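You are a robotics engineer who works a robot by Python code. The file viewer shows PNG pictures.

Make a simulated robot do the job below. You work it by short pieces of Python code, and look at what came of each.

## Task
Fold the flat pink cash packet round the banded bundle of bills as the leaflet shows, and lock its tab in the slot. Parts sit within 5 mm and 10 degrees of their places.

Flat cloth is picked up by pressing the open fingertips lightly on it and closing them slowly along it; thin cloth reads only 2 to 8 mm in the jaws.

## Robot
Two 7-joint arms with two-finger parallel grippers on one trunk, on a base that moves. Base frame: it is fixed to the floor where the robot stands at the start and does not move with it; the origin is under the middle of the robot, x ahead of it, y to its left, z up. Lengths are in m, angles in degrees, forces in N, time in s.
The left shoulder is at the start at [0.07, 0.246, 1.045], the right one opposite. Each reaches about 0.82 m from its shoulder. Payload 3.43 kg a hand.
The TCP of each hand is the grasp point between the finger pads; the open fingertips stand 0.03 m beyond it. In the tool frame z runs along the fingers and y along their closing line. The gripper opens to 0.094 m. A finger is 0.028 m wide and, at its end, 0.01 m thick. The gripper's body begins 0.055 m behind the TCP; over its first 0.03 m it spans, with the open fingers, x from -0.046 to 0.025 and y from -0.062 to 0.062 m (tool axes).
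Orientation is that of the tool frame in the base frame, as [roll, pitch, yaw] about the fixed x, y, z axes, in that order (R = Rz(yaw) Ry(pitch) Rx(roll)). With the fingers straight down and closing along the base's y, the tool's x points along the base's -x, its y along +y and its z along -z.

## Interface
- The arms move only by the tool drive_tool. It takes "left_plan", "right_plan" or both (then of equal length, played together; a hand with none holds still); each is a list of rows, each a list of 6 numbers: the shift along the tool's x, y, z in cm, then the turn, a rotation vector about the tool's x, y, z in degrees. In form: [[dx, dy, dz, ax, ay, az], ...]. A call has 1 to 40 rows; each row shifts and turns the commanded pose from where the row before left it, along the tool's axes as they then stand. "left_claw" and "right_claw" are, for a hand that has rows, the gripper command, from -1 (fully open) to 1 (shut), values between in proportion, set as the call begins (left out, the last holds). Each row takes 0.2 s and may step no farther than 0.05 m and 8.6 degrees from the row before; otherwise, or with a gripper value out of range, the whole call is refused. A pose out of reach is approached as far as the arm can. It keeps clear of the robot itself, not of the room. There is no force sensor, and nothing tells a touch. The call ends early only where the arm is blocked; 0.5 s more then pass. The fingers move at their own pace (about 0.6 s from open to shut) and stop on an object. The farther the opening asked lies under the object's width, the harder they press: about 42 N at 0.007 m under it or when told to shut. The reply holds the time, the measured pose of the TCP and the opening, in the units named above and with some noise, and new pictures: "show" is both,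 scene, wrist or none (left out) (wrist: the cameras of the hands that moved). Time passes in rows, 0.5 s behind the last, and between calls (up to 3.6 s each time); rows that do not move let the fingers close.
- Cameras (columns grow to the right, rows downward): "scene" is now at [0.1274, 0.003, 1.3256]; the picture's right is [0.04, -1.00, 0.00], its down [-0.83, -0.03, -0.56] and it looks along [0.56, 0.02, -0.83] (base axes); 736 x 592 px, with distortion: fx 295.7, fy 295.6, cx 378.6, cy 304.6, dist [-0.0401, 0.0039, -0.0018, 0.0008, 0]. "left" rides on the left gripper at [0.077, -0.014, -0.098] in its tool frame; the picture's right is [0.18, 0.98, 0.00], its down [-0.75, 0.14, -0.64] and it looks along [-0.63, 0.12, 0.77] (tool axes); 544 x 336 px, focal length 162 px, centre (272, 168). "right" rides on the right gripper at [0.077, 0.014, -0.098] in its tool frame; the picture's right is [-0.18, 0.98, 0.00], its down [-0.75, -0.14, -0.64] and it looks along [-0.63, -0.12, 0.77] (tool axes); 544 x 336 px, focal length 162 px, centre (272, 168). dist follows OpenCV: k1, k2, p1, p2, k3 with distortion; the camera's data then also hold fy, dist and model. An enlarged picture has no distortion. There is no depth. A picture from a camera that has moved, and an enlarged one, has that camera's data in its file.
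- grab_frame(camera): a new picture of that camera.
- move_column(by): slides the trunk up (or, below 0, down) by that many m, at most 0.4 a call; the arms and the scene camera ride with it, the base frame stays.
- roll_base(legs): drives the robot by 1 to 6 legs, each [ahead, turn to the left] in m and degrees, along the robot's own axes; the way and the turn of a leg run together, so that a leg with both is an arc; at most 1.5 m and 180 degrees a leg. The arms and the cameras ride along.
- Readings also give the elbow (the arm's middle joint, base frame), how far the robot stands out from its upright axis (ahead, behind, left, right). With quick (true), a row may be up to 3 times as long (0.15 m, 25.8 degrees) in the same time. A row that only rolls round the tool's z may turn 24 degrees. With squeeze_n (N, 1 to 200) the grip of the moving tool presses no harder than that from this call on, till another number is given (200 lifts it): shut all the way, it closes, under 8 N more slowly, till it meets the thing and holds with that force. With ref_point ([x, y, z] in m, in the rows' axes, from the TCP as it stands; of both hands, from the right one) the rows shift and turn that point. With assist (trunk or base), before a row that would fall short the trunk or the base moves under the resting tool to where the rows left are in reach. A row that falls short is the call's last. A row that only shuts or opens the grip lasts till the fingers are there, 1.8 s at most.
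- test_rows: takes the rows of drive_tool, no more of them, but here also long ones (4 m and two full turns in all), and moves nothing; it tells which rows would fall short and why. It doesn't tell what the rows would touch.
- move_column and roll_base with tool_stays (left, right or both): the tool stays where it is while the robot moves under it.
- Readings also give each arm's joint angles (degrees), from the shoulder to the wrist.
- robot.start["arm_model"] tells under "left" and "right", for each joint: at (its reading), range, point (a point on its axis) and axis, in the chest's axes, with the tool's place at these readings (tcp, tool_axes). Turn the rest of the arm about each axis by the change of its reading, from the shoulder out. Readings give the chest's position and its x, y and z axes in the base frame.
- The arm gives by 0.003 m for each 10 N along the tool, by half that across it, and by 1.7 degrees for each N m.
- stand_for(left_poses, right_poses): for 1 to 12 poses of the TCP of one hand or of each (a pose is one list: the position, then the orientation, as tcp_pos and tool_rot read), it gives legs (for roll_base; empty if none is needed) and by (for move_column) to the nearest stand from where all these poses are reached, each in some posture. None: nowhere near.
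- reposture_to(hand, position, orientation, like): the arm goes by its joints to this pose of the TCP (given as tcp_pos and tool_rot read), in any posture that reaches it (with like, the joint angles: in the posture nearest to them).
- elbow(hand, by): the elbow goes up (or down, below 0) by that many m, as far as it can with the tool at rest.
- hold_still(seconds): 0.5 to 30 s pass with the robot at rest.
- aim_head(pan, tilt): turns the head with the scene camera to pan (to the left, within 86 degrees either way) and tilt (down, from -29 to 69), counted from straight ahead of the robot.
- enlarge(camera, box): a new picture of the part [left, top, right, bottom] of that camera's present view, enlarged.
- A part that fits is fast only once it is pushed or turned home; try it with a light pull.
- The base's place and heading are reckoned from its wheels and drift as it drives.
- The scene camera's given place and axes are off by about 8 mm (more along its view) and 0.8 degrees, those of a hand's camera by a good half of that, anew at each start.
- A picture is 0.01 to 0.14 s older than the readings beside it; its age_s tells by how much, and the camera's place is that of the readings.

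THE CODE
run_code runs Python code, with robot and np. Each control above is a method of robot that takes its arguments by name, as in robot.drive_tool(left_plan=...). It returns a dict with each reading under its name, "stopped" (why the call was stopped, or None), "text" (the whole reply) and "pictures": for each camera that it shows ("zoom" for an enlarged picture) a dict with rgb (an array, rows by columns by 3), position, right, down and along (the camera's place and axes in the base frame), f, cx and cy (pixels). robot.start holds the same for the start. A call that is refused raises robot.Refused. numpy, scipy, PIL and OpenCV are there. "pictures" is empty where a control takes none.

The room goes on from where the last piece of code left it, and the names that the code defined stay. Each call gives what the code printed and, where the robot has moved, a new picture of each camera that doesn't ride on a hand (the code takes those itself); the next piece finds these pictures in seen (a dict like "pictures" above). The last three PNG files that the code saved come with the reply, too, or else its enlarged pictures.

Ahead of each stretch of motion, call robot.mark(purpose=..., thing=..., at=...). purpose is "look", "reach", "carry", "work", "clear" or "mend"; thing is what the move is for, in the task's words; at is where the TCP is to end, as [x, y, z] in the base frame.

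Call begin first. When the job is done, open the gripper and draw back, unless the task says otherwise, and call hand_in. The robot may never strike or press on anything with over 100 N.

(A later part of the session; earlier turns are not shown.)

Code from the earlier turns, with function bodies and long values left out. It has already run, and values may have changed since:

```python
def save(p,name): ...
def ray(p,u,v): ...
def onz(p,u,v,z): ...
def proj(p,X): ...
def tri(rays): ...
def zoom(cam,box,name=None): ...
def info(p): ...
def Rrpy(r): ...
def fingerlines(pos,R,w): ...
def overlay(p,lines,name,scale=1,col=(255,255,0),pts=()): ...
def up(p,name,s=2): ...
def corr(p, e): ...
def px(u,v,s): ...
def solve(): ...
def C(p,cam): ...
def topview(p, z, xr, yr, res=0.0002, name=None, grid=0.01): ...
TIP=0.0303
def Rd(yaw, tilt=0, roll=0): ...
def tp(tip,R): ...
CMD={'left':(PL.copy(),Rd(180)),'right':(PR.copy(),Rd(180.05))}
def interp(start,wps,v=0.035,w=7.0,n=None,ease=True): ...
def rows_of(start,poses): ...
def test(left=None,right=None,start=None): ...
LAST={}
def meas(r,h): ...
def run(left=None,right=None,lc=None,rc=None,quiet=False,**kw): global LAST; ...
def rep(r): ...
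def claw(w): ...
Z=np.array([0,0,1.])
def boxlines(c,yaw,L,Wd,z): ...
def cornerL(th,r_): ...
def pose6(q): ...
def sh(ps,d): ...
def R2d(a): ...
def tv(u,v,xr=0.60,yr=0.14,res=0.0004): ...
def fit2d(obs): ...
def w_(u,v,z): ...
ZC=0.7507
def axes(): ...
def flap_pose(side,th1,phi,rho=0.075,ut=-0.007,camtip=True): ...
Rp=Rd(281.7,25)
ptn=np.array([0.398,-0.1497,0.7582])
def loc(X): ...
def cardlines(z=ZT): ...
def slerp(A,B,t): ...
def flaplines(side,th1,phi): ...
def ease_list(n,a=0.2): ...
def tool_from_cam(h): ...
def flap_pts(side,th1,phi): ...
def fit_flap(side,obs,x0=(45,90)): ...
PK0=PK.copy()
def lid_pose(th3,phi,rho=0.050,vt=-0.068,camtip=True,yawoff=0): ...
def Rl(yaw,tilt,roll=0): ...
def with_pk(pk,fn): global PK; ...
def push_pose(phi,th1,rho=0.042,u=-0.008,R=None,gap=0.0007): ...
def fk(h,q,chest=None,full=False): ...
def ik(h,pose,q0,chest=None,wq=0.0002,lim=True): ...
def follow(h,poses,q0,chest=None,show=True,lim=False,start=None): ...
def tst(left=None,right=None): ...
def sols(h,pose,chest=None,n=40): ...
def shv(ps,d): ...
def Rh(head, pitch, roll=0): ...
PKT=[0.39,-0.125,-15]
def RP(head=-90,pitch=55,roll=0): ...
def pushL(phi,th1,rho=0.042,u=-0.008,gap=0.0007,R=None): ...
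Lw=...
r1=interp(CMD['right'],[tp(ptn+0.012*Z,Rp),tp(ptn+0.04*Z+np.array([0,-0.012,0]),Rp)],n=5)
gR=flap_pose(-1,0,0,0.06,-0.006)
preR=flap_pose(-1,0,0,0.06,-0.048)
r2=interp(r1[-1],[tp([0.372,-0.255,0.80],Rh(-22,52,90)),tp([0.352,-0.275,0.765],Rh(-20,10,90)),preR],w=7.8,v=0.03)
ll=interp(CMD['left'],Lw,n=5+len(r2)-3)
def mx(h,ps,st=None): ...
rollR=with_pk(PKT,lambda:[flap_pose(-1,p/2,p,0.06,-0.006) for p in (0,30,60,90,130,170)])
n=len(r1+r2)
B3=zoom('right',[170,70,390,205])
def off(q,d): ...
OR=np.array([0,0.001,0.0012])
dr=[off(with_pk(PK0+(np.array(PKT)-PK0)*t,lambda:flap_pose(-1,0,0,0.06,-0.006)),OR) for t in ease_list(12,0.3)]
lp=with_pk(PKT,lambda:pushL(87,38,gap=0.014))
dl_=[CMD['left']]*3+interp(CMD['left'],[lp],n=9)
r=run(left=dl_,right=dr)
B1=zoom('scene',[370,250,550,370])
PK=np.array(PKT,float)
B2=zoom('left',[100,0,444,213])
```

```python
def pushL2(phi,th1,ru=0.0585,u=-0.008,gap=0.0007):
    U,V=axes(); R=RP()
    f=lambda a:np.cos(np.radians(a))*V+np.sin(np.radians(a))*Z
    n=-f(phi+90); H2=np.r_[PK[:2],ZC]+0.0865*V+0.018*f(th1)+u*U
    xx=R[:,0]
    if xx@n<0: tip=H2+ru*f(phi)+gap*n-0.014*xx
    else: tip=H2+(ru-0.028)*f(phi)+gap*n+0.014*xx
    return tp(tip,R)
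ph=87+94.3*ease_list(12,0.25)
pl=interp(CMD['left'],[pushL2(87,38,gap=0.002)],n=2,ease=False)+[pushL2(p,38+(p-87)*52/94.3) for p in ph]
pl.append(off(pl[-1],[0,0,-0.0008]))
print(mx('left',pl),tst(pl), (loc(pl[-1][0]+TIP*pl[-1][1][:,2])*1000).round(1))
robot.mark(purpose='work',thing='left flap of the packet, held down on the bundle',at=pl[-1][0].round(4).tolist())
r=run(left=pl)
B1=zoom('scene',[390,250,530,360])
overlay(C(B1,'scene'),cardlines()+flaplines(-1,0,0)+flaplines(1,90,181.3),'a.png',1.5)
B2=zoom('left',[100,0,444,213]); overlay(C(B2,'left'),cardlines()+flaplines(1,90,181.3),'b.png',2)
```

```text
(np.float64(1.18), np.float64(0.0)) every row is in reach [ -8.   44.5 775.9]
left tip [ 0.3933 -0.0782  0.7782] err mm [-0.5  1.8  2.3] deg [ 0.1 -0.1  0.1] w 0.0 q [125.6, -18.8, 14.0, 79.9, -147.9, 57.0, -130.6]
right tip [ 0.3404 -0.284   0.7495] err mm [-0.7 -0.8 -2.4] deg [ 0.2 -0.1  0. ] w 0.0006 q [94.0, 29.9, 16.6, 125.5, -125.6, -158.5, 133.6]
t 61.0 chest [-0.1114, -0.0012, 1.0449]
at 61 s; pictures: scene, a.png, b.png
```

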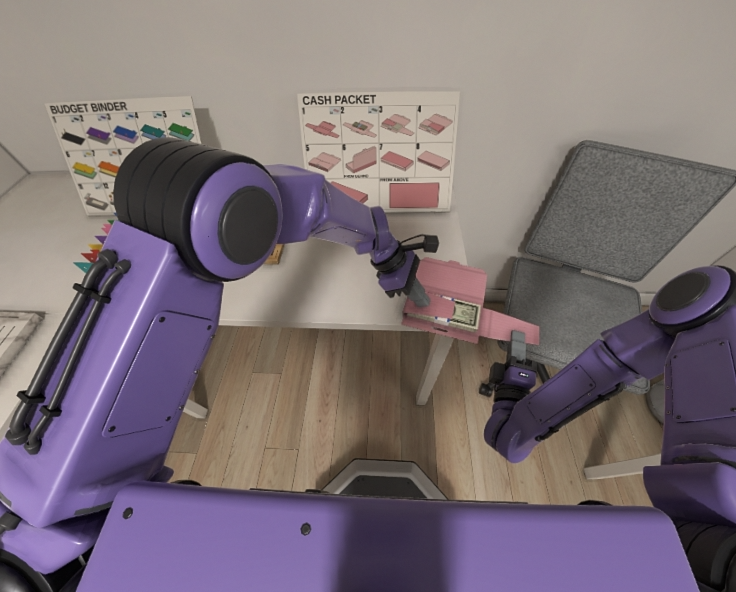

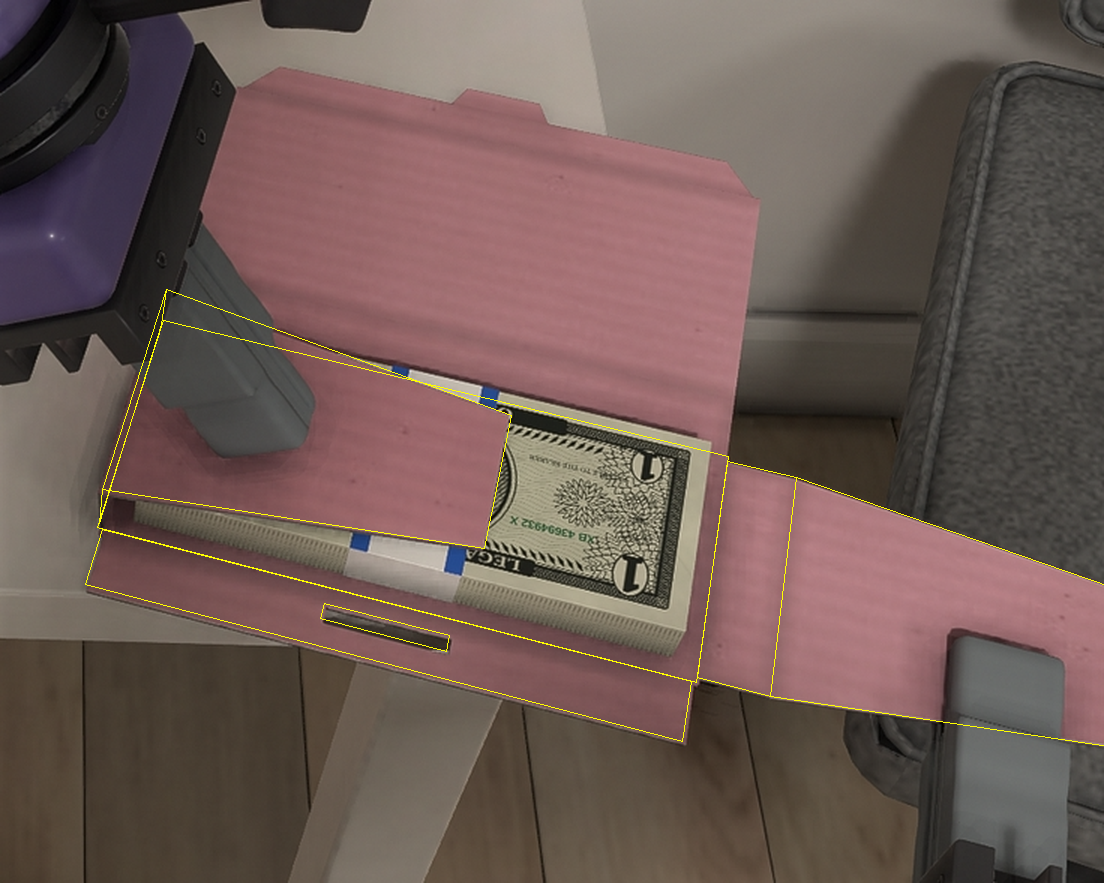

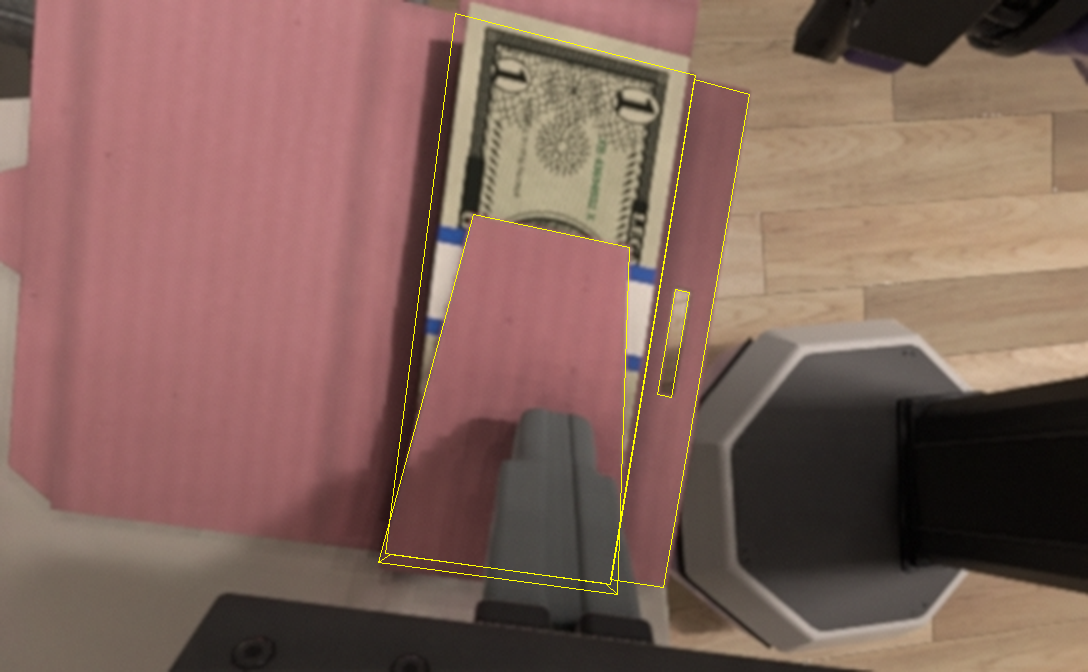

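```python
rr=[off(flap_pose(-1,p/2+5*max(0,p-60)/108,p,0.06,-0.006),OR) for p in 168*ease_list(24,0.15)]
print(mx('right',rr),tst(None,rr))
robot.mark(purpose='work',thing='right flap of the packet',at=rr[-1][0].round(4).tolist())
r=run(left=[off(CMD['left'],[0,0,0.0008])],right=rr)
B1=zoom('scene',[390,250,530,360])
overlay(C(B1,'scene'),cardlines()+flaplines(-1,90,168),'a.png',1.5)
B2=zoom('left',[100,0,444,213]); overlay(C(B2,'left'),cardlines()+flaplines(-1,90,168),'b.png',2)
B3=zoom('right',[130,50,430,235]); up(B3,'c.png')
```

```text
(np.float64(1.0), np.float64(8.24)) every row is in reach
left tip [ 0.3922 -0.0792  0.7779] err mm [-1.6  0.8  1.2] deg [ 0.1 -0.1  0.1] w 0.0 q [125.4, -18.8, 14.0, 80.0, -147.7, 56.6, -130.7]
right tip [ 0.3757 -0.1501  0.7845] err mm [-1.2 -0.5  0.1] deg [-0.1 -0.2  0.1] w 0.0006 q [106.9, -13.2, 21.3, 119.3, -91.0, -141.0, -30.3]
t 66.4 chest [-0.1116, -0.0, 1.0478]
at 66 s; pictures: scene, a.png, b.png, c.png
```

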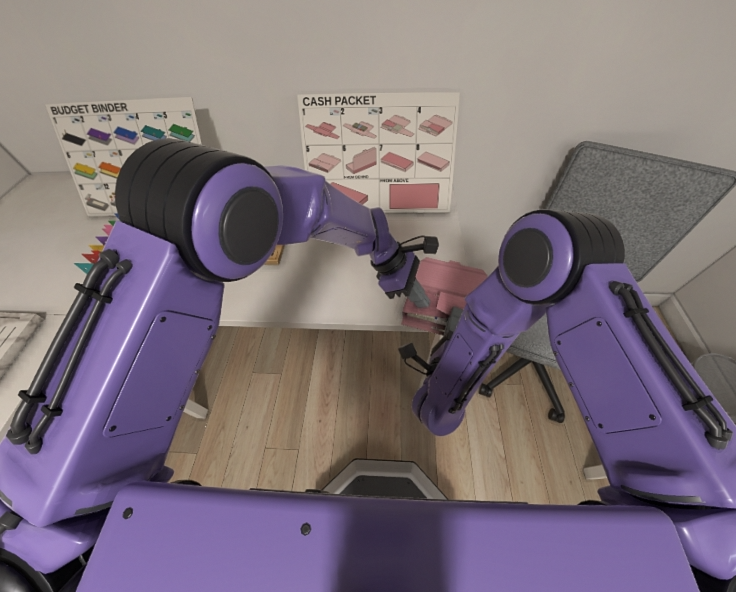

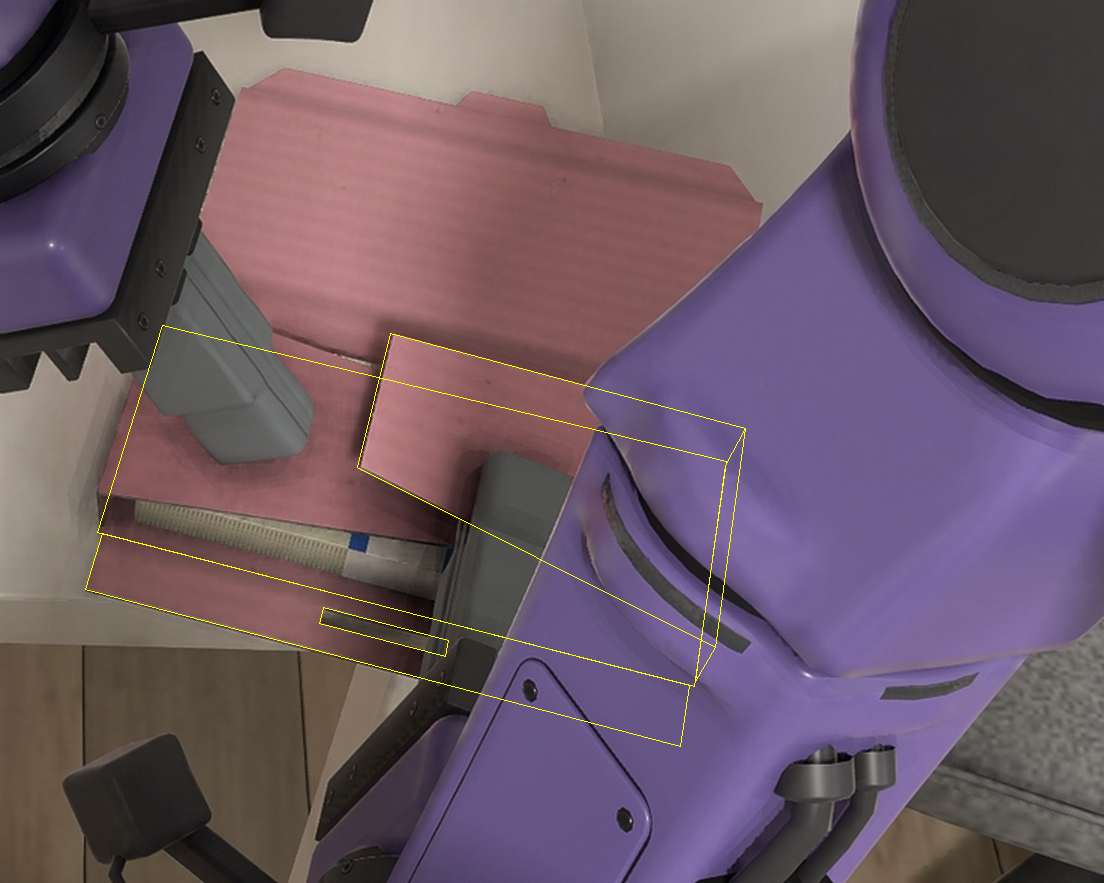

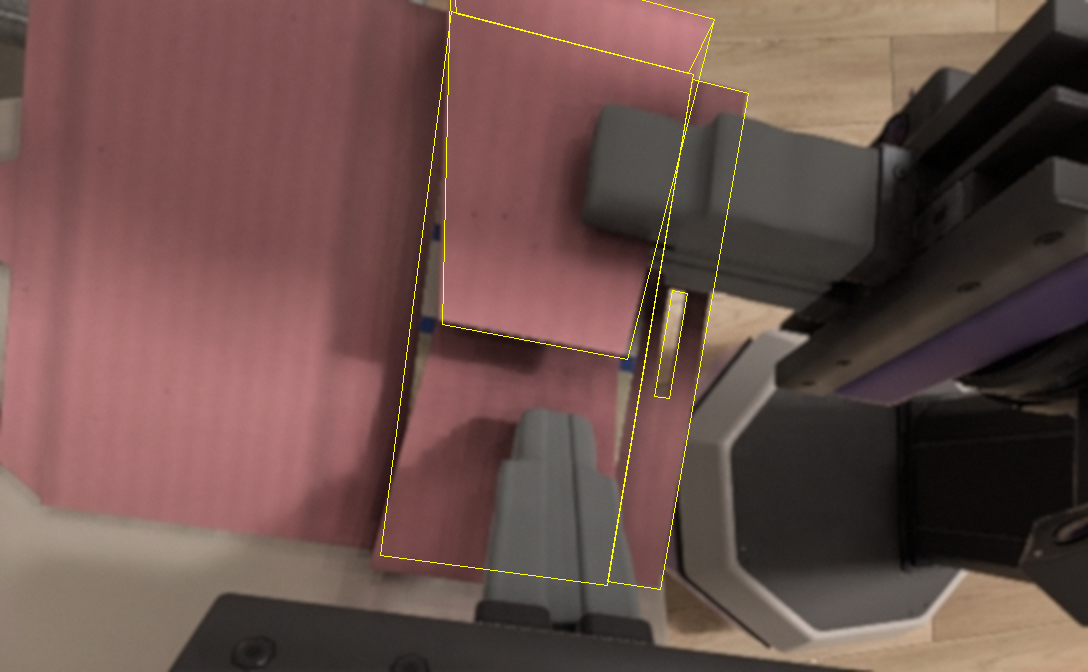

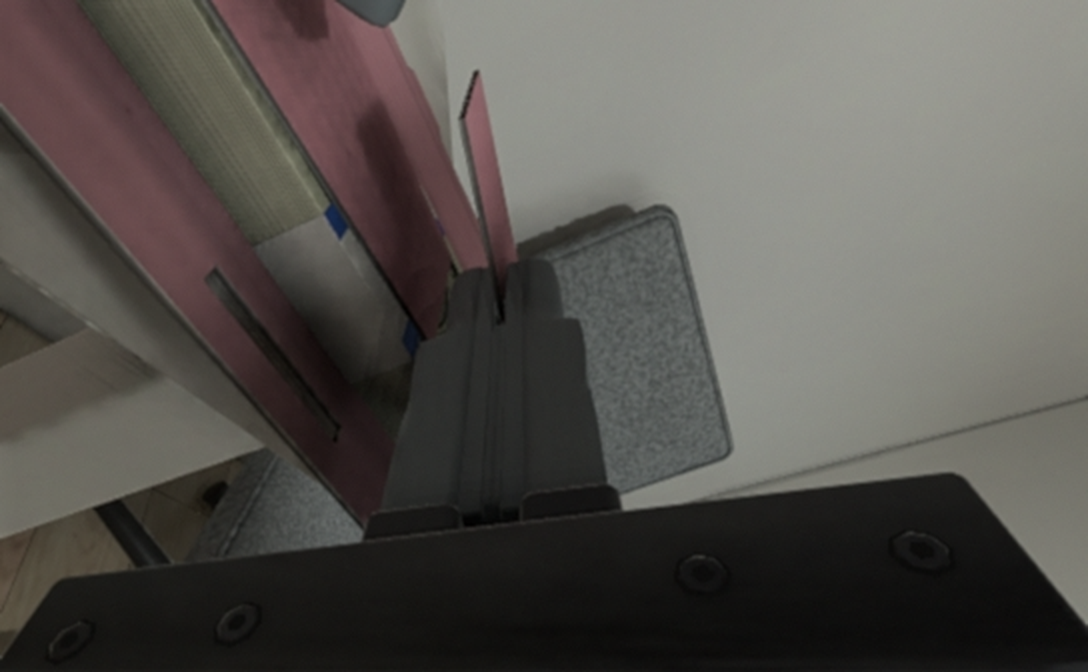

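```python
def cornerpose(u,v,z,R): 
    return tp(w_(u,v,z)+0.014*R[:,0],R)   # lower corner of the fingertip (camera on top) at u,v,z
RLh=RP()
hop=interp(CMD['left'],[cornerpose(-0.008,0.056,0.785,RLh),cornerpose(-0.008,0.038,0.803,RLh),cornerpose(-0.008,0.012,0.802,RLh),cornerpose(-0.008,0.007,0.7945,RLh)],n=9)
robot.mark(purpose='reach',thing='right flap, to hold both flaps down',at=hop[-1][0].round(4).tolist())
r=run(left=hop)
B2=zoom('left',[130,20,414,195]); up(B2,'b.png')
B3=zoom('right',[130,20,430,205]); up(B3,'c.png')
```

```text
left tip [ 0.3808 -0.1278  0.8024] err mm [-0.4 -0.5 -0.1] deg [ 0.1 -0.1  0.1] w 0.0 q [127.6, -19.6, 21.5, 78.1, -153.8, 54.1, -119.7]
right tip [ 0.3757 -0.1501  0.7847] err mm [-1.2 -0.5  0.3] deg [ 0.1 -0.1  0.1] w 0.0006 q [107.5, -13.0, 21.6, 119.9, -91.0, -141.0, -30.4]
t 68.8 chest [-0.1118, 0.0001, 1.0442]
at 69 s; pictures: scene, b.png, c.png
```

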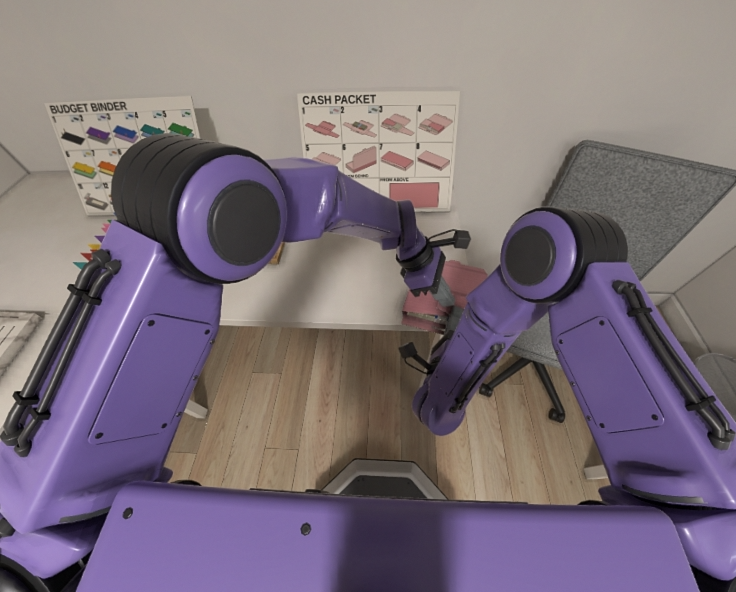

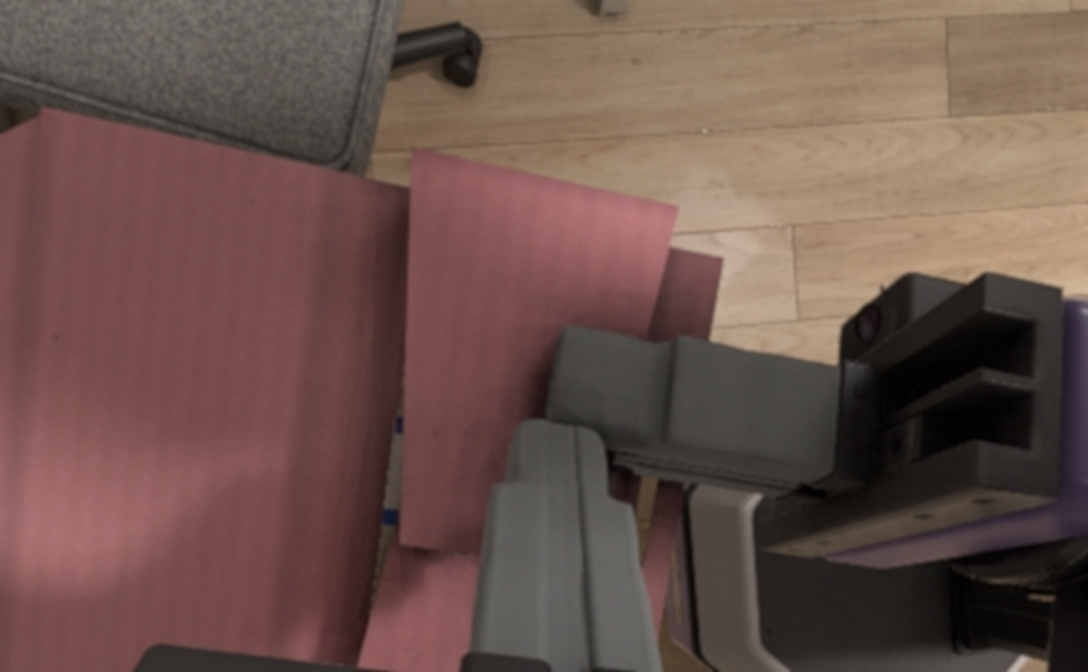

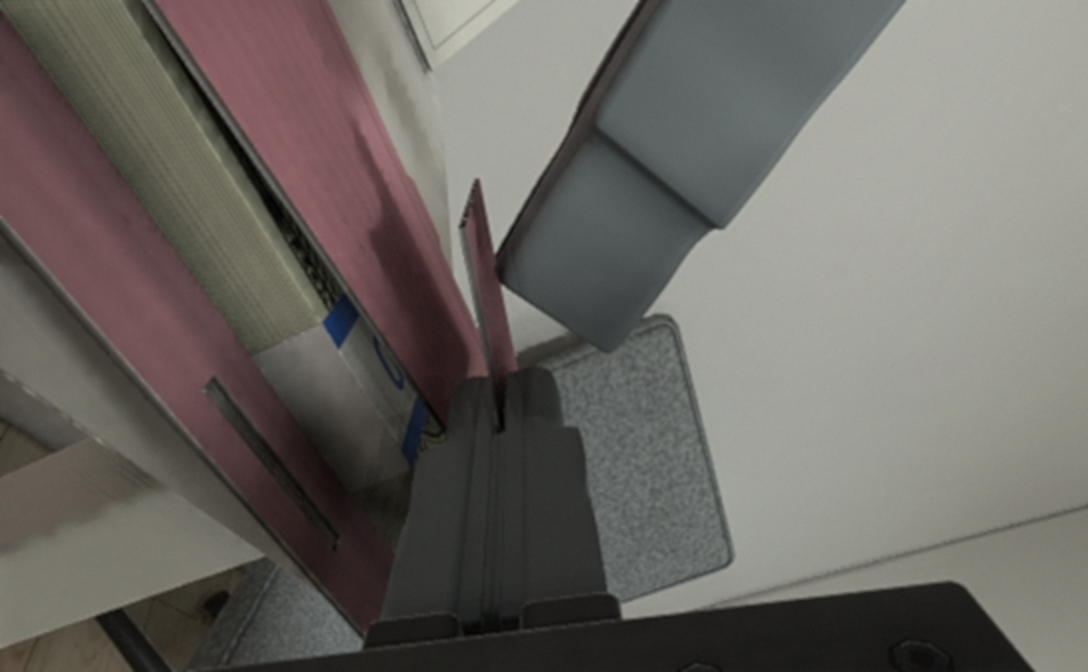

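```python
U,V=axes()
RW=RP(0,12,-90)
def wallpose(th,rad=0.0135,v=-0.047,R=None,w=0.005,extra=0.0):
    R=RW if R is None else R
    t=np.radians(th); upv=R[:,1]*np.sign(R[2,1])
    P=w_(-0.0397-rad*np.cos(t)-(0.0014-extra)*np.sin(t),v,0.7514+rad*np.sin(t)-(0.0014-extra)*np.cos(t))
    return tp(P-upv*(w/2+0.0109),R)
q0=CMD['right']
under=off(wallpose(0),-0.006*Z-0.001*U)
out=interp(q0,[off(q0,-0.034*U+0.001*Z),(q0[0]-0.060*U-0.004*Z-0.006*V,slerp(q0[1],RW,0.3)),off(under,-0.014*U+0.006*Z),under],v=0.016)
lp=[CMD['left']]*4+interp(CMD['left'],[cornerpose(-0.008,0.009,0.7690,RLh)],n=6)
print(len(out),tst(lp,[q0]+out))
for q in out:
    upv=q[1][:,1]*np.sign(q[1][2,1]); t=q[0]+TIP*q[1][:,2]; print((loc(t)*1000).round(0),end=' ')
```

```text
11 every row is in reach
[ -9. -27. 785.] [-18. -26. 785.] [-32. -26. 785.] [-45. -28. 785.] [-60. -31. 782.] [-67. -34. 777.] [-70. -38. 763.] [-71. -44. 746.] [-70. -48. 735.] [-61. -47. 732.] [-57. -47. 731.]
at 69 s; pictures: scene
```

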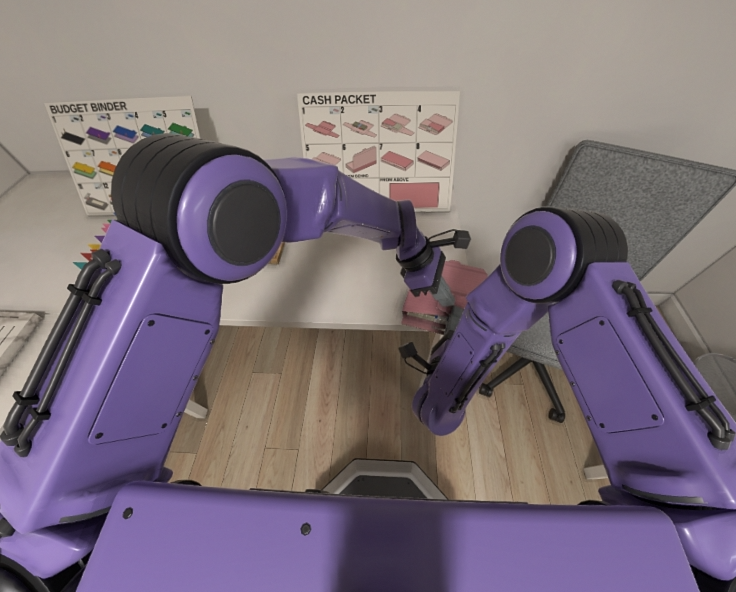

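```python
robot.mark(purpose='reach',thing='front wall of the packet, from below',at=under[0].round(4).tolist())
r=run(left=lp,right=[q0]+out,rc=claw(0.005))
B1=zoom('scene',[390,250,530,360])
overlay(C(B1,'scene'),cardlines()+flaplines(-1,90,180),'a.png',1.5)
B2=zoom('left',[100,0,444,213]); overlay(C(B2,'left'),cardlines()+flaplines(-1,90,180),'b.png',2)
B3=zoom('right',[130,20,430,205]); up(B3,'c.png')
```

```text
left tip [ 0.3806 -0.1241  0.7773] err mm [-1.   1.2  0.3] deg [ 0.2 -0.2  0.1] w 0.0 q [123.6, -19.8, 20.6, 76.8, -153.0, 51.9, -121.0]
right tip [ 0.3206 -0.1552  0.7305] err mm [-2.2  0.5 -0.4] deg [-0.1 -0.3  0.2] w 0.0053 q [99.8, -7.5, 23.9, 124.5, -94.7, -141.2, -43.0]
t 71.8 chest [-0.1121, -0.0003, 1.0463]
at 72 s; pictures: scene, a.png, b.png, c.png
```

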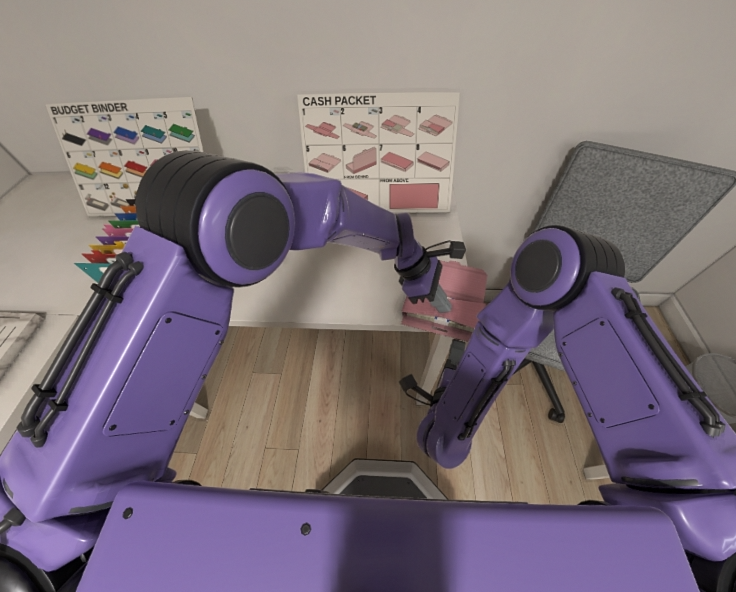

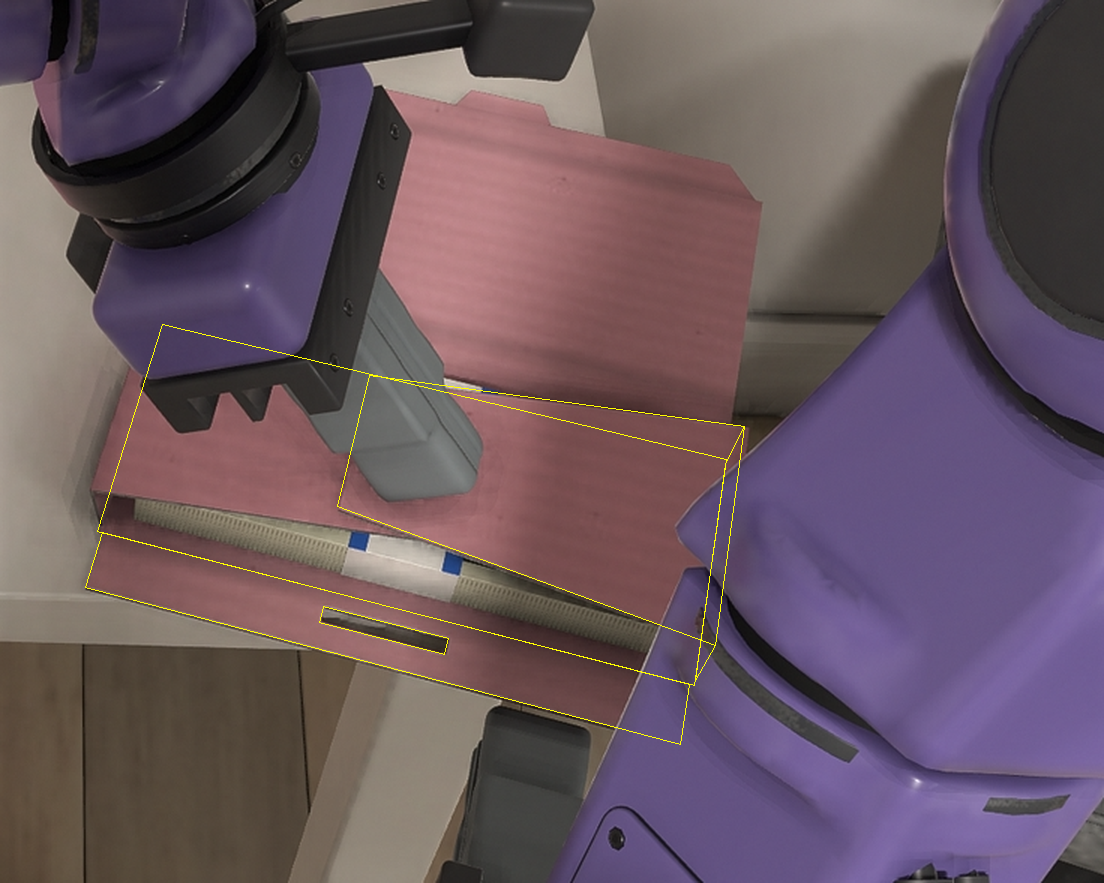

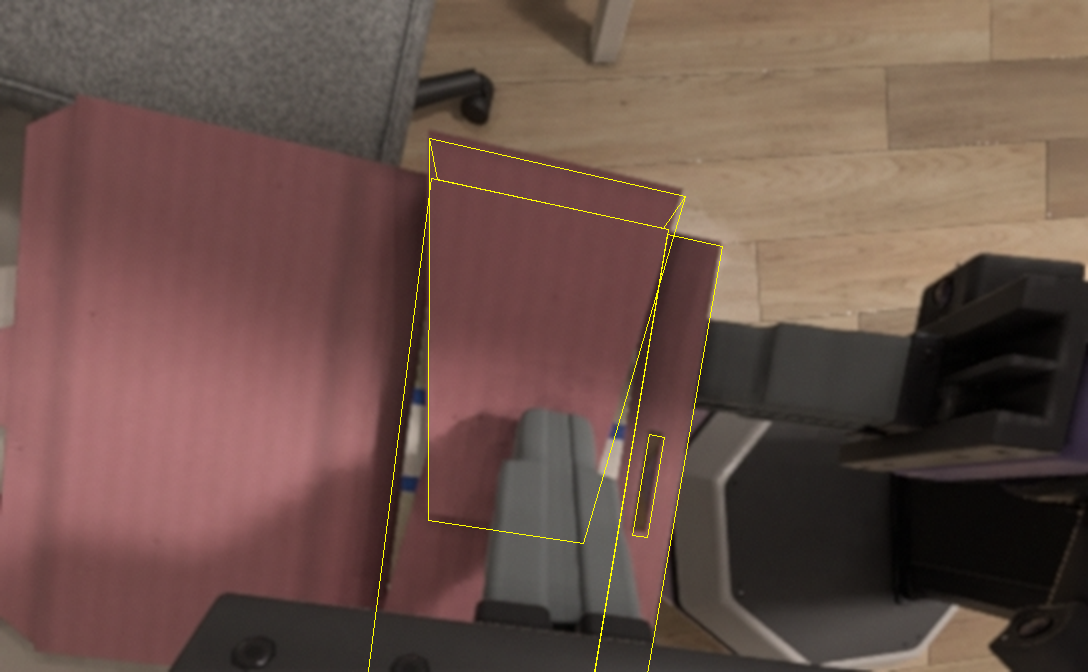

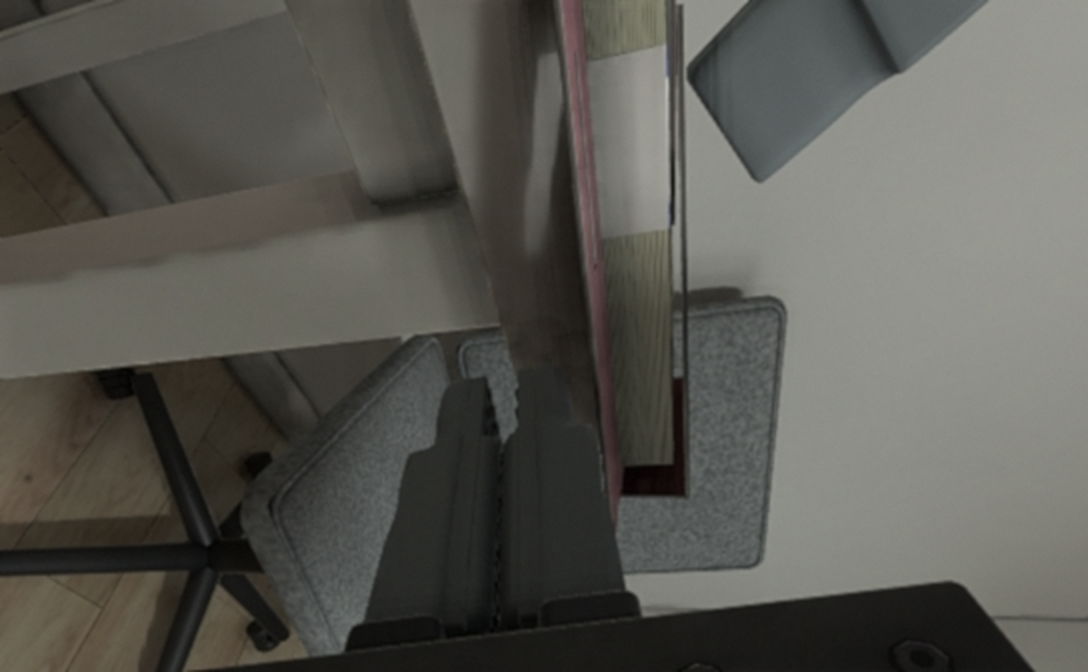

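```python
wp=[off(wallpose(t),0.0018*U) for t in [0,12,26,40,54,68,80,89,95,97]]
robot.mark(purpose='work',thing='front wall of the packet',at=wp[-1][0].round(4).tolist())
r=run(left=[off(CMD['left'],[0,0,-0.0012]),off(CMD['left'],[0,0,-0.0024])],right=[off(under,0.002*U+0.002*Z)]+wp)
def frontlines(th):
    t=np.radians(th); P=lambda rad,v:w_(-0.0397-rad*np.cos(t)-0.0014*np.sin(t),v,0.7514+rad*np.sin(t)-0.0014*np.cos(t))
    a=[P(0,.085),P(.0197,.085),P(.0197,-.085),P(0,-.085)]; b=[P(.0055,.018),P(.011,.018),P(.011,-.018),P(.0055,-.018)]
    return [(k[i],k[(i+1)%4]) for k in(a,b) for i in range(4)]
B1=zoom('scene',[390,250,530,360])
overlay(C(B1,'scene'),frontlines(90)+flaplines(-1,90,180),'a.png',1.5)
B2=zoom('left',[100,0,444,213]); overlay(C(B2,'left'),frontlines(90)+flaplines(-1,90,180),'b.png',2)
B3=zoom('right',[130,20,430,205]); overlay(C(B3,'right'),frontlines(90),'c.png',2)
```

```text
left tip [ 0.3823 -0.1244  0.7765] err mm [0.7 0.9 1.8] deg [-0.  -0.4  0.2] w 0.0 q [123.9, -19.5, 20.7, 77.0, -153.0, 51.8, -121.1]
right tip [ 0.3375 -0.1606  0.7519] err mm [-1.3 -0.6  0. ] deg [ 0.1 -0.4  0.2] w 0.0058 q [105.0, -4.0, 25.2, 127.3, -99.2, -136.9, -49.1]
t 74.4 chest [-0.1133, -0.0, 1.0443]
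at 75 s; pictures: scene, a.png, b.png, c.png
```

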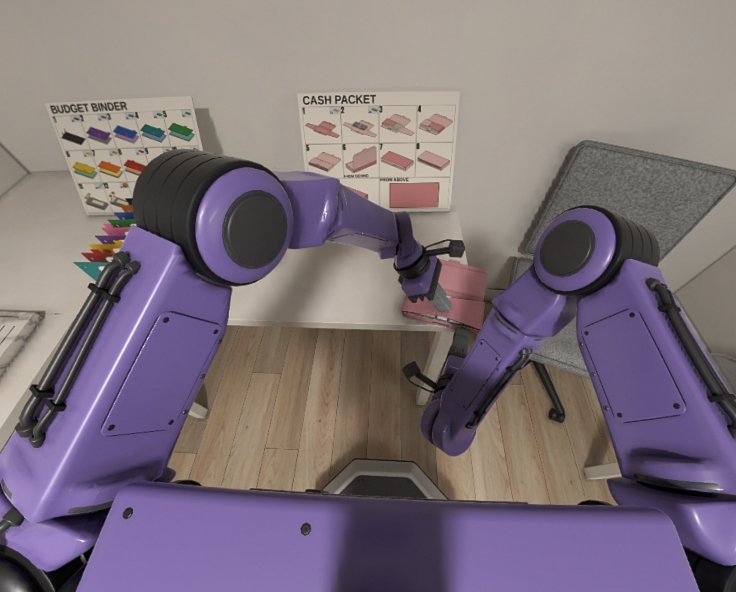

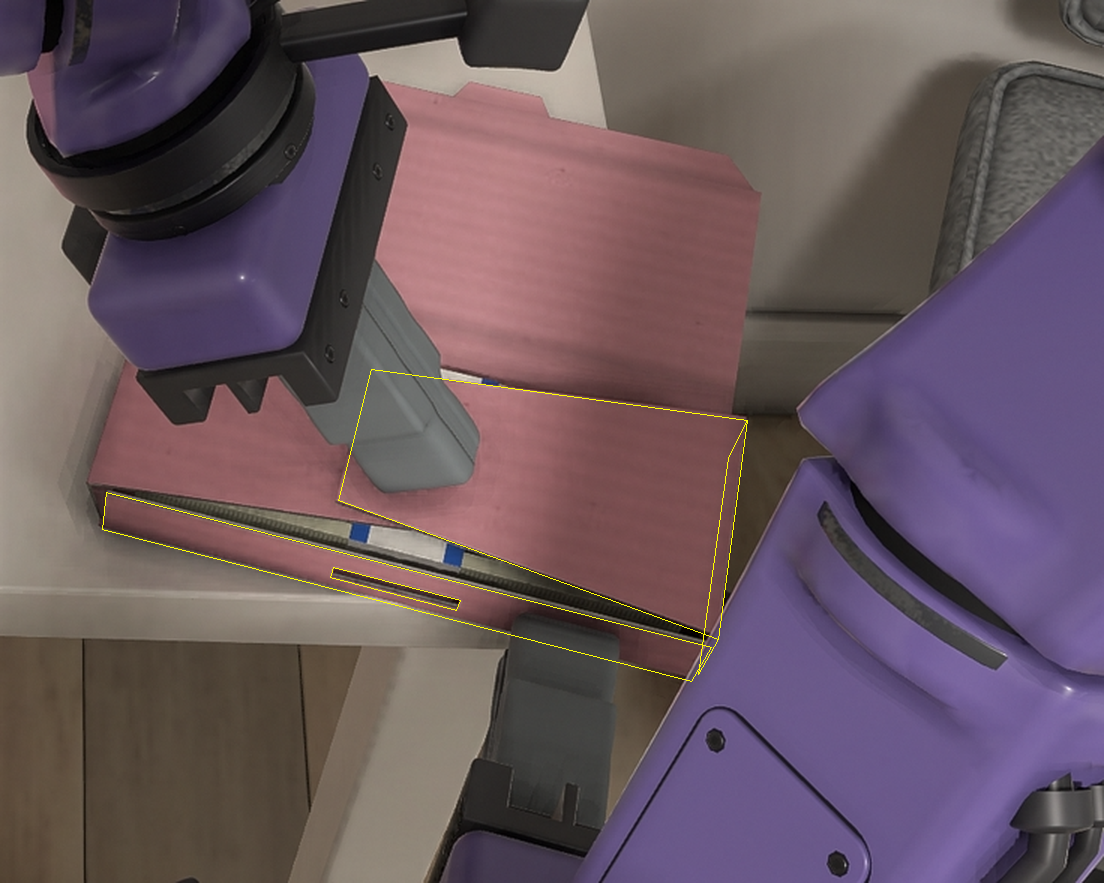

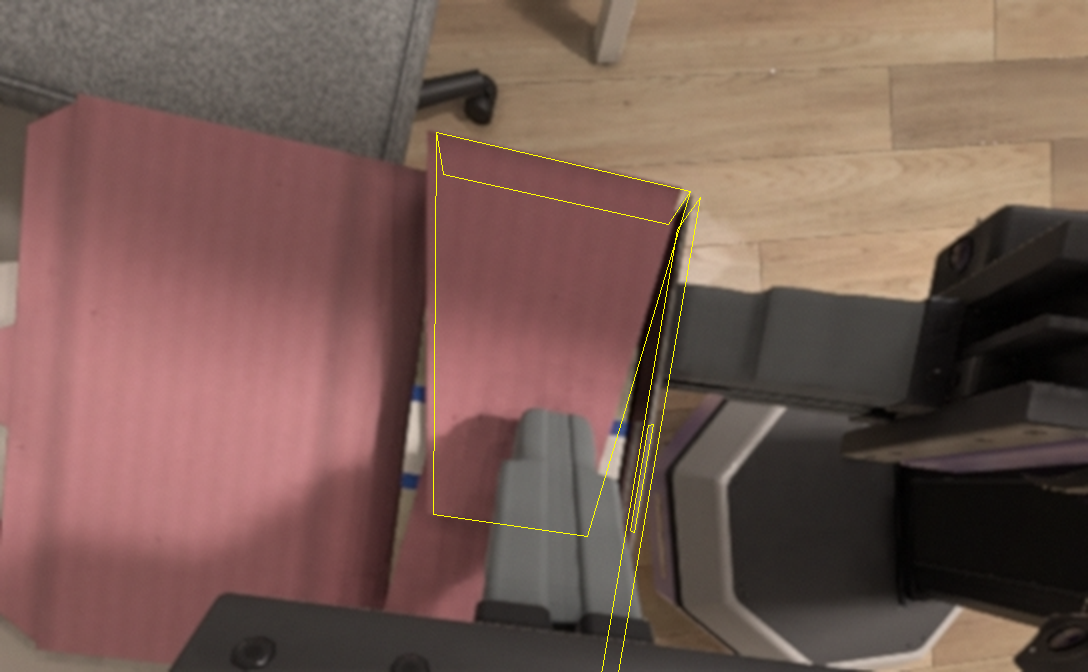

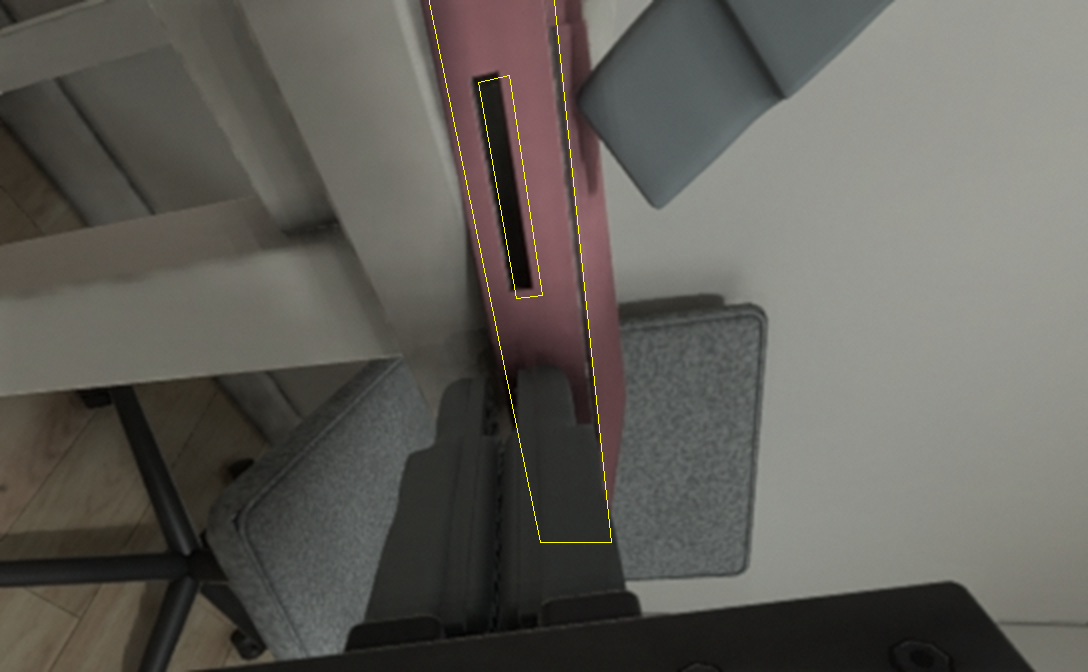

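```python
def RF(pitch,head=0,roll=0): return RP(head,pitch,roll)
Ls=[cornerpose(-0.008,0.007,0.772,RP(-65,45)),cornerpose(-0.008,0.004,0.772,RP(-35,30)),cornerpose(-0.009,0.0,0.768,RP(0,12)),cornerpose(-0.06,0.0,0.78,RP(0,8)),cornerpose(-0.04,0.0,0.85,RP(0,8))]
q=follow('left',Ls,LAST['left_joint angles'])
for camtip in (True,False):
  for name,pose in [('start',lid_pose(0,0,0.082,-0.064,camtip)),('end',lid_pose(90,166,0.064,-0.064,camtip))]:
    print(camtip,name,pose[0].round(3))
    for q in sols('right',pose,n=10): print('  ',q.round(0),fk('right',q,None,True)[2][3].round(2))
```

```text
0 [ 123.   -4.   33.   94. -128.   20. -120.] 0.0 elbow [0.21 0.21 1.18]
1 [  88.   22.   67.  110. -158.  -42.  -82.] 0.0 elbow [0.23 0.33 1.02]
2 [  68.    6.   71.  102. -164. -103.  -44.] 0.0 elbow [0.22 0.25 0.92]
3 [  66.    7.   68.  110. -164. -116.  -37.] 0.0 elbow [0.22 0.26 0.92]
4 [  72.    9.   76.  115. -157. -115.  -44.] 0.0 elbow [0.23 0.26 0.95]
True start [ 0.504 -0.253  0.751]
   [  45.   34.  132.   38.    1.  -95. -172.] [ 0.15 -0.39  0.88]
   [ 67.  38.  69.  38.  54. -95. 172.] [ 0.18 -0.4   0.94]
   [ 70.  36.  59.  38.  63. -96. 171.] [ 0.19 -0.4   0.95]
   [ 71.  36.  57.  38.  65. -97. 170.] [ 0.19 -0.4   0.95]
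   [ 74.  34.  48.  38.  73. -99. 169.] [ 0.19 -0.39  0.95]
   [  75.   33.   44.   38. -164.  100.  -73.] [ 0.2  -0.39  0.96]
   [  79.   29.   27.   38. -150.  105.  -78.] [ 0.21 -0.37  0.97]
   [  79.   28.   25.   38. -149.  106.  -78.] [ 0.21 -0.37  0.97]
   [  81.   15.  -12.   38. -121.  123.  -89.] [ 0.23 -0.33  0.97]
True end [ 0.344 -0.21   0.788]
   [ 62.  73.  79. 100.  32. -62. -16.] [ 0.05 -0.51  0.99]
   [ 80.  71.  58. 100.  41. -64. -21.] [ 0.07 -0.51  1.01]
   [ 89.  69.  47. 100.  47. -66. -24.] [ 0.08 -0.51  1.02]
   [111.  44.   7. 100.  87. -87. -35.] [ 0.16 -0.44  1.09]
   [ 17.  69. 132. 100. 156.  61. 148.] [ 0.01 -0.51  0.93]
   [ 19.  69. 131. 100. 157.  61. 147.] [ 0.01 -0.51  0.93]
   [  95.   66.   38.  100. -164.   68.  116.] [ 0.09 -0.5   1.03]
   [ 111.   44.    8.  100. -144.   87.   94.] [ 0.16 -0.44  1.09]
False start [ 0.504 -0.253  0.751]
   [ 51.  37. 114.  38.  16. -93.   3.] [ 0.16 -0.4   0.9 ]
   [ 54.  38. 104.  38.  23. -93.   0.] [ 0.16 -0.4   0.91]
   [  73.    3.  -49.   38. -164. -141.   15.] [ 0.23 -0.28  0.94]
   [  75.   33.   44.   38.   78. -100.  -11.] [ 0.2  -0.39  0.96]
   [  78.   30.   32.   38.   90. -103.  -12.] [ 0.2  -0.38  0.96]
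   [  80.   25.   15.   38.  110. -110.  -10.] [ 0.21 -0.36  0.97]
   [  75.   33.   44.   38. -164.  100.  107.] [ 0.2  -0.39  0.96]
   [  75.   33.   44.   38. -164.  100.  107.] [ 0.2  -0.39  0.96]
   [  75.   33.   44.   38. -164.  100.  107.] [ 0.2  -0.39  0.96]
False end [ 0.344 -0.21   0.788]
   [   7.   64.  147.  100.   -1.  -62. -172.] [-0.   -0.5   0.91]
   [ 38.  73. 108. 100.  21. -60. 172.] [ 0.03 -0.51  0.96]
   [ 38.  73. 108. 100.  21. -60. 172.] [ 0.03 -0.51  0.96]
   [ 81.  71.  57. 100.  42. -64. 159.] [ 0.07 -0.51  1.01]
   [ 92.  67.  43. 100.  50. -67. 155.] [ 0.09 -0.51  1.03]
   [  95.   66.   38.  100. -164.   68.  -64.] [ 0.09 -0.5   1.03]
   [ 102.   61.   28.  100. -158.   72.  -70.] [ 0.11 -0.49  1.05]
   [ 109.   52.   15.  100. -149.   80.  -79.] [ 0.14 -0.47  1.08]
   [ 112.   38.    3.  100. -141.   93.  -90.] [ 0.18 -0.43  1.1 ]
at 75 s; pictures: none, as the robot has not moved
```

```python
for yo in (-8,0,10):
    q,e=ik('right',lid_pose(0,0,0.082,-0.064,True,yo),[72,35,52,38,68,-98,165],lim=False); print(yo,q.round(0),e)
    q,e=ik('right',lid_pose(0,0,0.082,-0.105,True,yo),[72,35,52,38,68,-98,165],lim=False); print('  pre',q.round(0),e)
qa=np.array(LAST['right_joint angles'])
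back=off(CMD['right'],-0.035*U)
q1,_=ik('right',back,qa)
preL=lid_pose(0,0,0.082,-0.125)
q2,_=ik('right',preL,[72,35,52,38,68,-98,165])
print(q1.round(0),q2.round(0))
for t in np.linspace(0,1,11):
    P,R_,pts=fk('right',q1+(q2-q1)*t,None,True); tip=P+TIP*R_[:,2]; cam=P+R_@[0.077,0.014,-0.098]
    print(round(t,1),'tip',tip.round(3),'z',R_[:,2].round(2),'cam',cam.round(2),'wrist',pts[5].round(2))
```

```text
-8 [  64.   23.   58.   11.   73. -118.  189.] 0.43629180745263824
  pre [  64.   27.   57.   11.   76. -122.  190.] 0.6649310648718497
0 [ 72.  35.  53.  38.  69. -98. 170.] 2.3968101613296474e-06
  pre [  70.   37.   54.   34.   71. -105.  174.] 1.3819840134283944e-05
10 [ 78.  44.  50.  58.  70. -80. 153.] 2.2156820058393254e-05
  pre [ 77.  47.  50.  55.  69. -85. 157.] 1.8763017799400378e-05
[ 105.  -11.   26.  130.  -88. -142.  -39.] [  76.   36.   33.   36.   90. -109.  172.]
0.0 tip [ 0.305 -0.151  0.752] z [ 0.94 -0.25 -0.21] cam [ 0.21 -0.04  0.79] wrist [ 0.1 -0.1  0.8]
0.1 tip [ 0.308 -0.223  0.736] z [ 0.74 -0.65 -0.2 ] cam [ 0.26 -0.09  0.8 ] wrist [ 0.15 -0.08  0.78]
0.2 tip [ 0.278 -0.278  0.72 ] z [ 0.36 -0.91 -0.21] cam [ 0.28 -0.15  0.81] wrist [ 0.2  -0.08  0.77]
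0.3 tip [ 0.23  -0.302  0.705] z [-0.1  -0.97 -0.23] cam [ 0.27 -0.2   0.8 ] wrist [ 0.25 -0.09  0.76]
0.4 tip [ 0.185 -0.29   0.691] z [-0.54 -0.81 -0.25] cam [ 0.25 -0.21  0.8 ] wrist [ 0.3  -0.11  0.75]
0.5 tip [ 0.163 -0.252  0.68 ] z [-0.85 -0.46 -0.26] cam [ 0.25 -0.18  0.79] wrist [ 0.35 -0.15  0.74]
0.6 tip [ 0.178 -0.203  0.675] z [-0.97  0.   -0.26] cam [ 0.28 -0.16  0.77] wrist [ 0.39 -0.2   0.73]
0.7 tip [ 0.232 -0.165  0.676] z [-0.86  0.46 -0.24] cam [ 0.36 -0.17  0.76] wrist [ 0.42 -0.27  0.73]
0.8 tip [ 0.316 -0.16   0.687] z [-0.56  0.81 -0.2 ] cam [ 0.44 -0.22  0.74] wrist [ 0.44 -0.34  0.73]
0.9 tip [ 0.412 -0.198  0.711] z [-0.14  0.98 -0.12] cam [ 0.51 -0.31  0.74] wrist [ 0.44 -0.41  0.74]
1.0 tip [ 0.496 -0.283  0.751] z [ 0.28  0.96 -0.01] cam [ 0.53 -0.43  0.74] wrist [ 0.43 -0.49  0.75]
at 75 s; pictures: none, as the robot has not moved
```

```python
U,V=axes()
YO=8
def lidp(phi,rho=0.082,vt=-0.060,th3=None):
    if th3 is None: th3=phi/2 if phi<=90 else min(91,45+(phi-90)*46/45)
    return lid_pose(th3,phi,rho,vt,False,YO)
res={}
for pm in (0,15,35):
    Rw=[tp(w_(-0.072,-0.058,0.753),RP(3,12,-90)),tp(w_(-0.068,-0.125,0.757),RP(25,pm,-90)),tp(w_(0.04,-0.128,0.757),RP(62,pm,-90)),lidp(0,vt=-0.102)]
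    rp_=interp(CMD['right'],Rw,v=0.025,w=7)
    Lw=[off(CMD['left'],[0,0,0.0035]),cornerpose(-0.008,0.006,0.7712,RP(-62,46)),cornerpose(-0.008,0.003,0.7712,RP(-30,30)),cornerpose(-0.009,0.0,0.7705,RP(0,12))]
    lp=[CMD['left']]*4+interp(CMD['left'],Lw,w=7.5,n=20)
    n=max(len(rp_),len(lp)); pad=lambda a:list(a)+[a[-1]]*(n-len(a))
    print(pm,len(rp_),mx('left',lp),mx('right',rp_),tst(pad(lp),pad(rp_)+[lidp(p) for p in (0,30,60,90,115,135)]+[lidp(135,0.058),lidp(163,0.058)]))
    res[pm]=(pad(lp),pad(rp_))
```

```text
0 21 (np.float64(0.36), np.float64(6.29)) (np.float64(2.59), np.float64(6.19)) right hand would fall short: row 28, 29, 30, 31, 32 (row 28: joint 5, 6 at its end (1 is at the shoulder); short by 0.033 m and 22.0 degrees; another posture of the arm reaches the last pose; with assist the robot looks for a plac
15 20 (np.float64(0.36), np.float64(6.29)) (np.float64(2.87), np.float64(6.33)) right hand would fall short: row 28, 29, 30, 31, 32 (row 28: joint 5, 6 at its end (1 is at the shoulder); short by 0.033 m and 22.0 degrees; another posture of the arm reaches the last pose; with assist the robot looks for a plac
35 23 (np.float64(0.36), np.float64(6.29)) (np.float64(2.65), np.float64(6.43)) right hand would fall short: row 7, 8, 9, 10, 11, 12, 13, 14, 15, 16, 17, 18, 19, 20, 21, 22, 23, 24, 25, 26, 27, 28, 29, 30, 31, 32 (row 7: joint 4 at its end (1 is at the shoulder); short by 0.016 m and 5.0 degrees; another post
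at 75 s; pictures: scene
```

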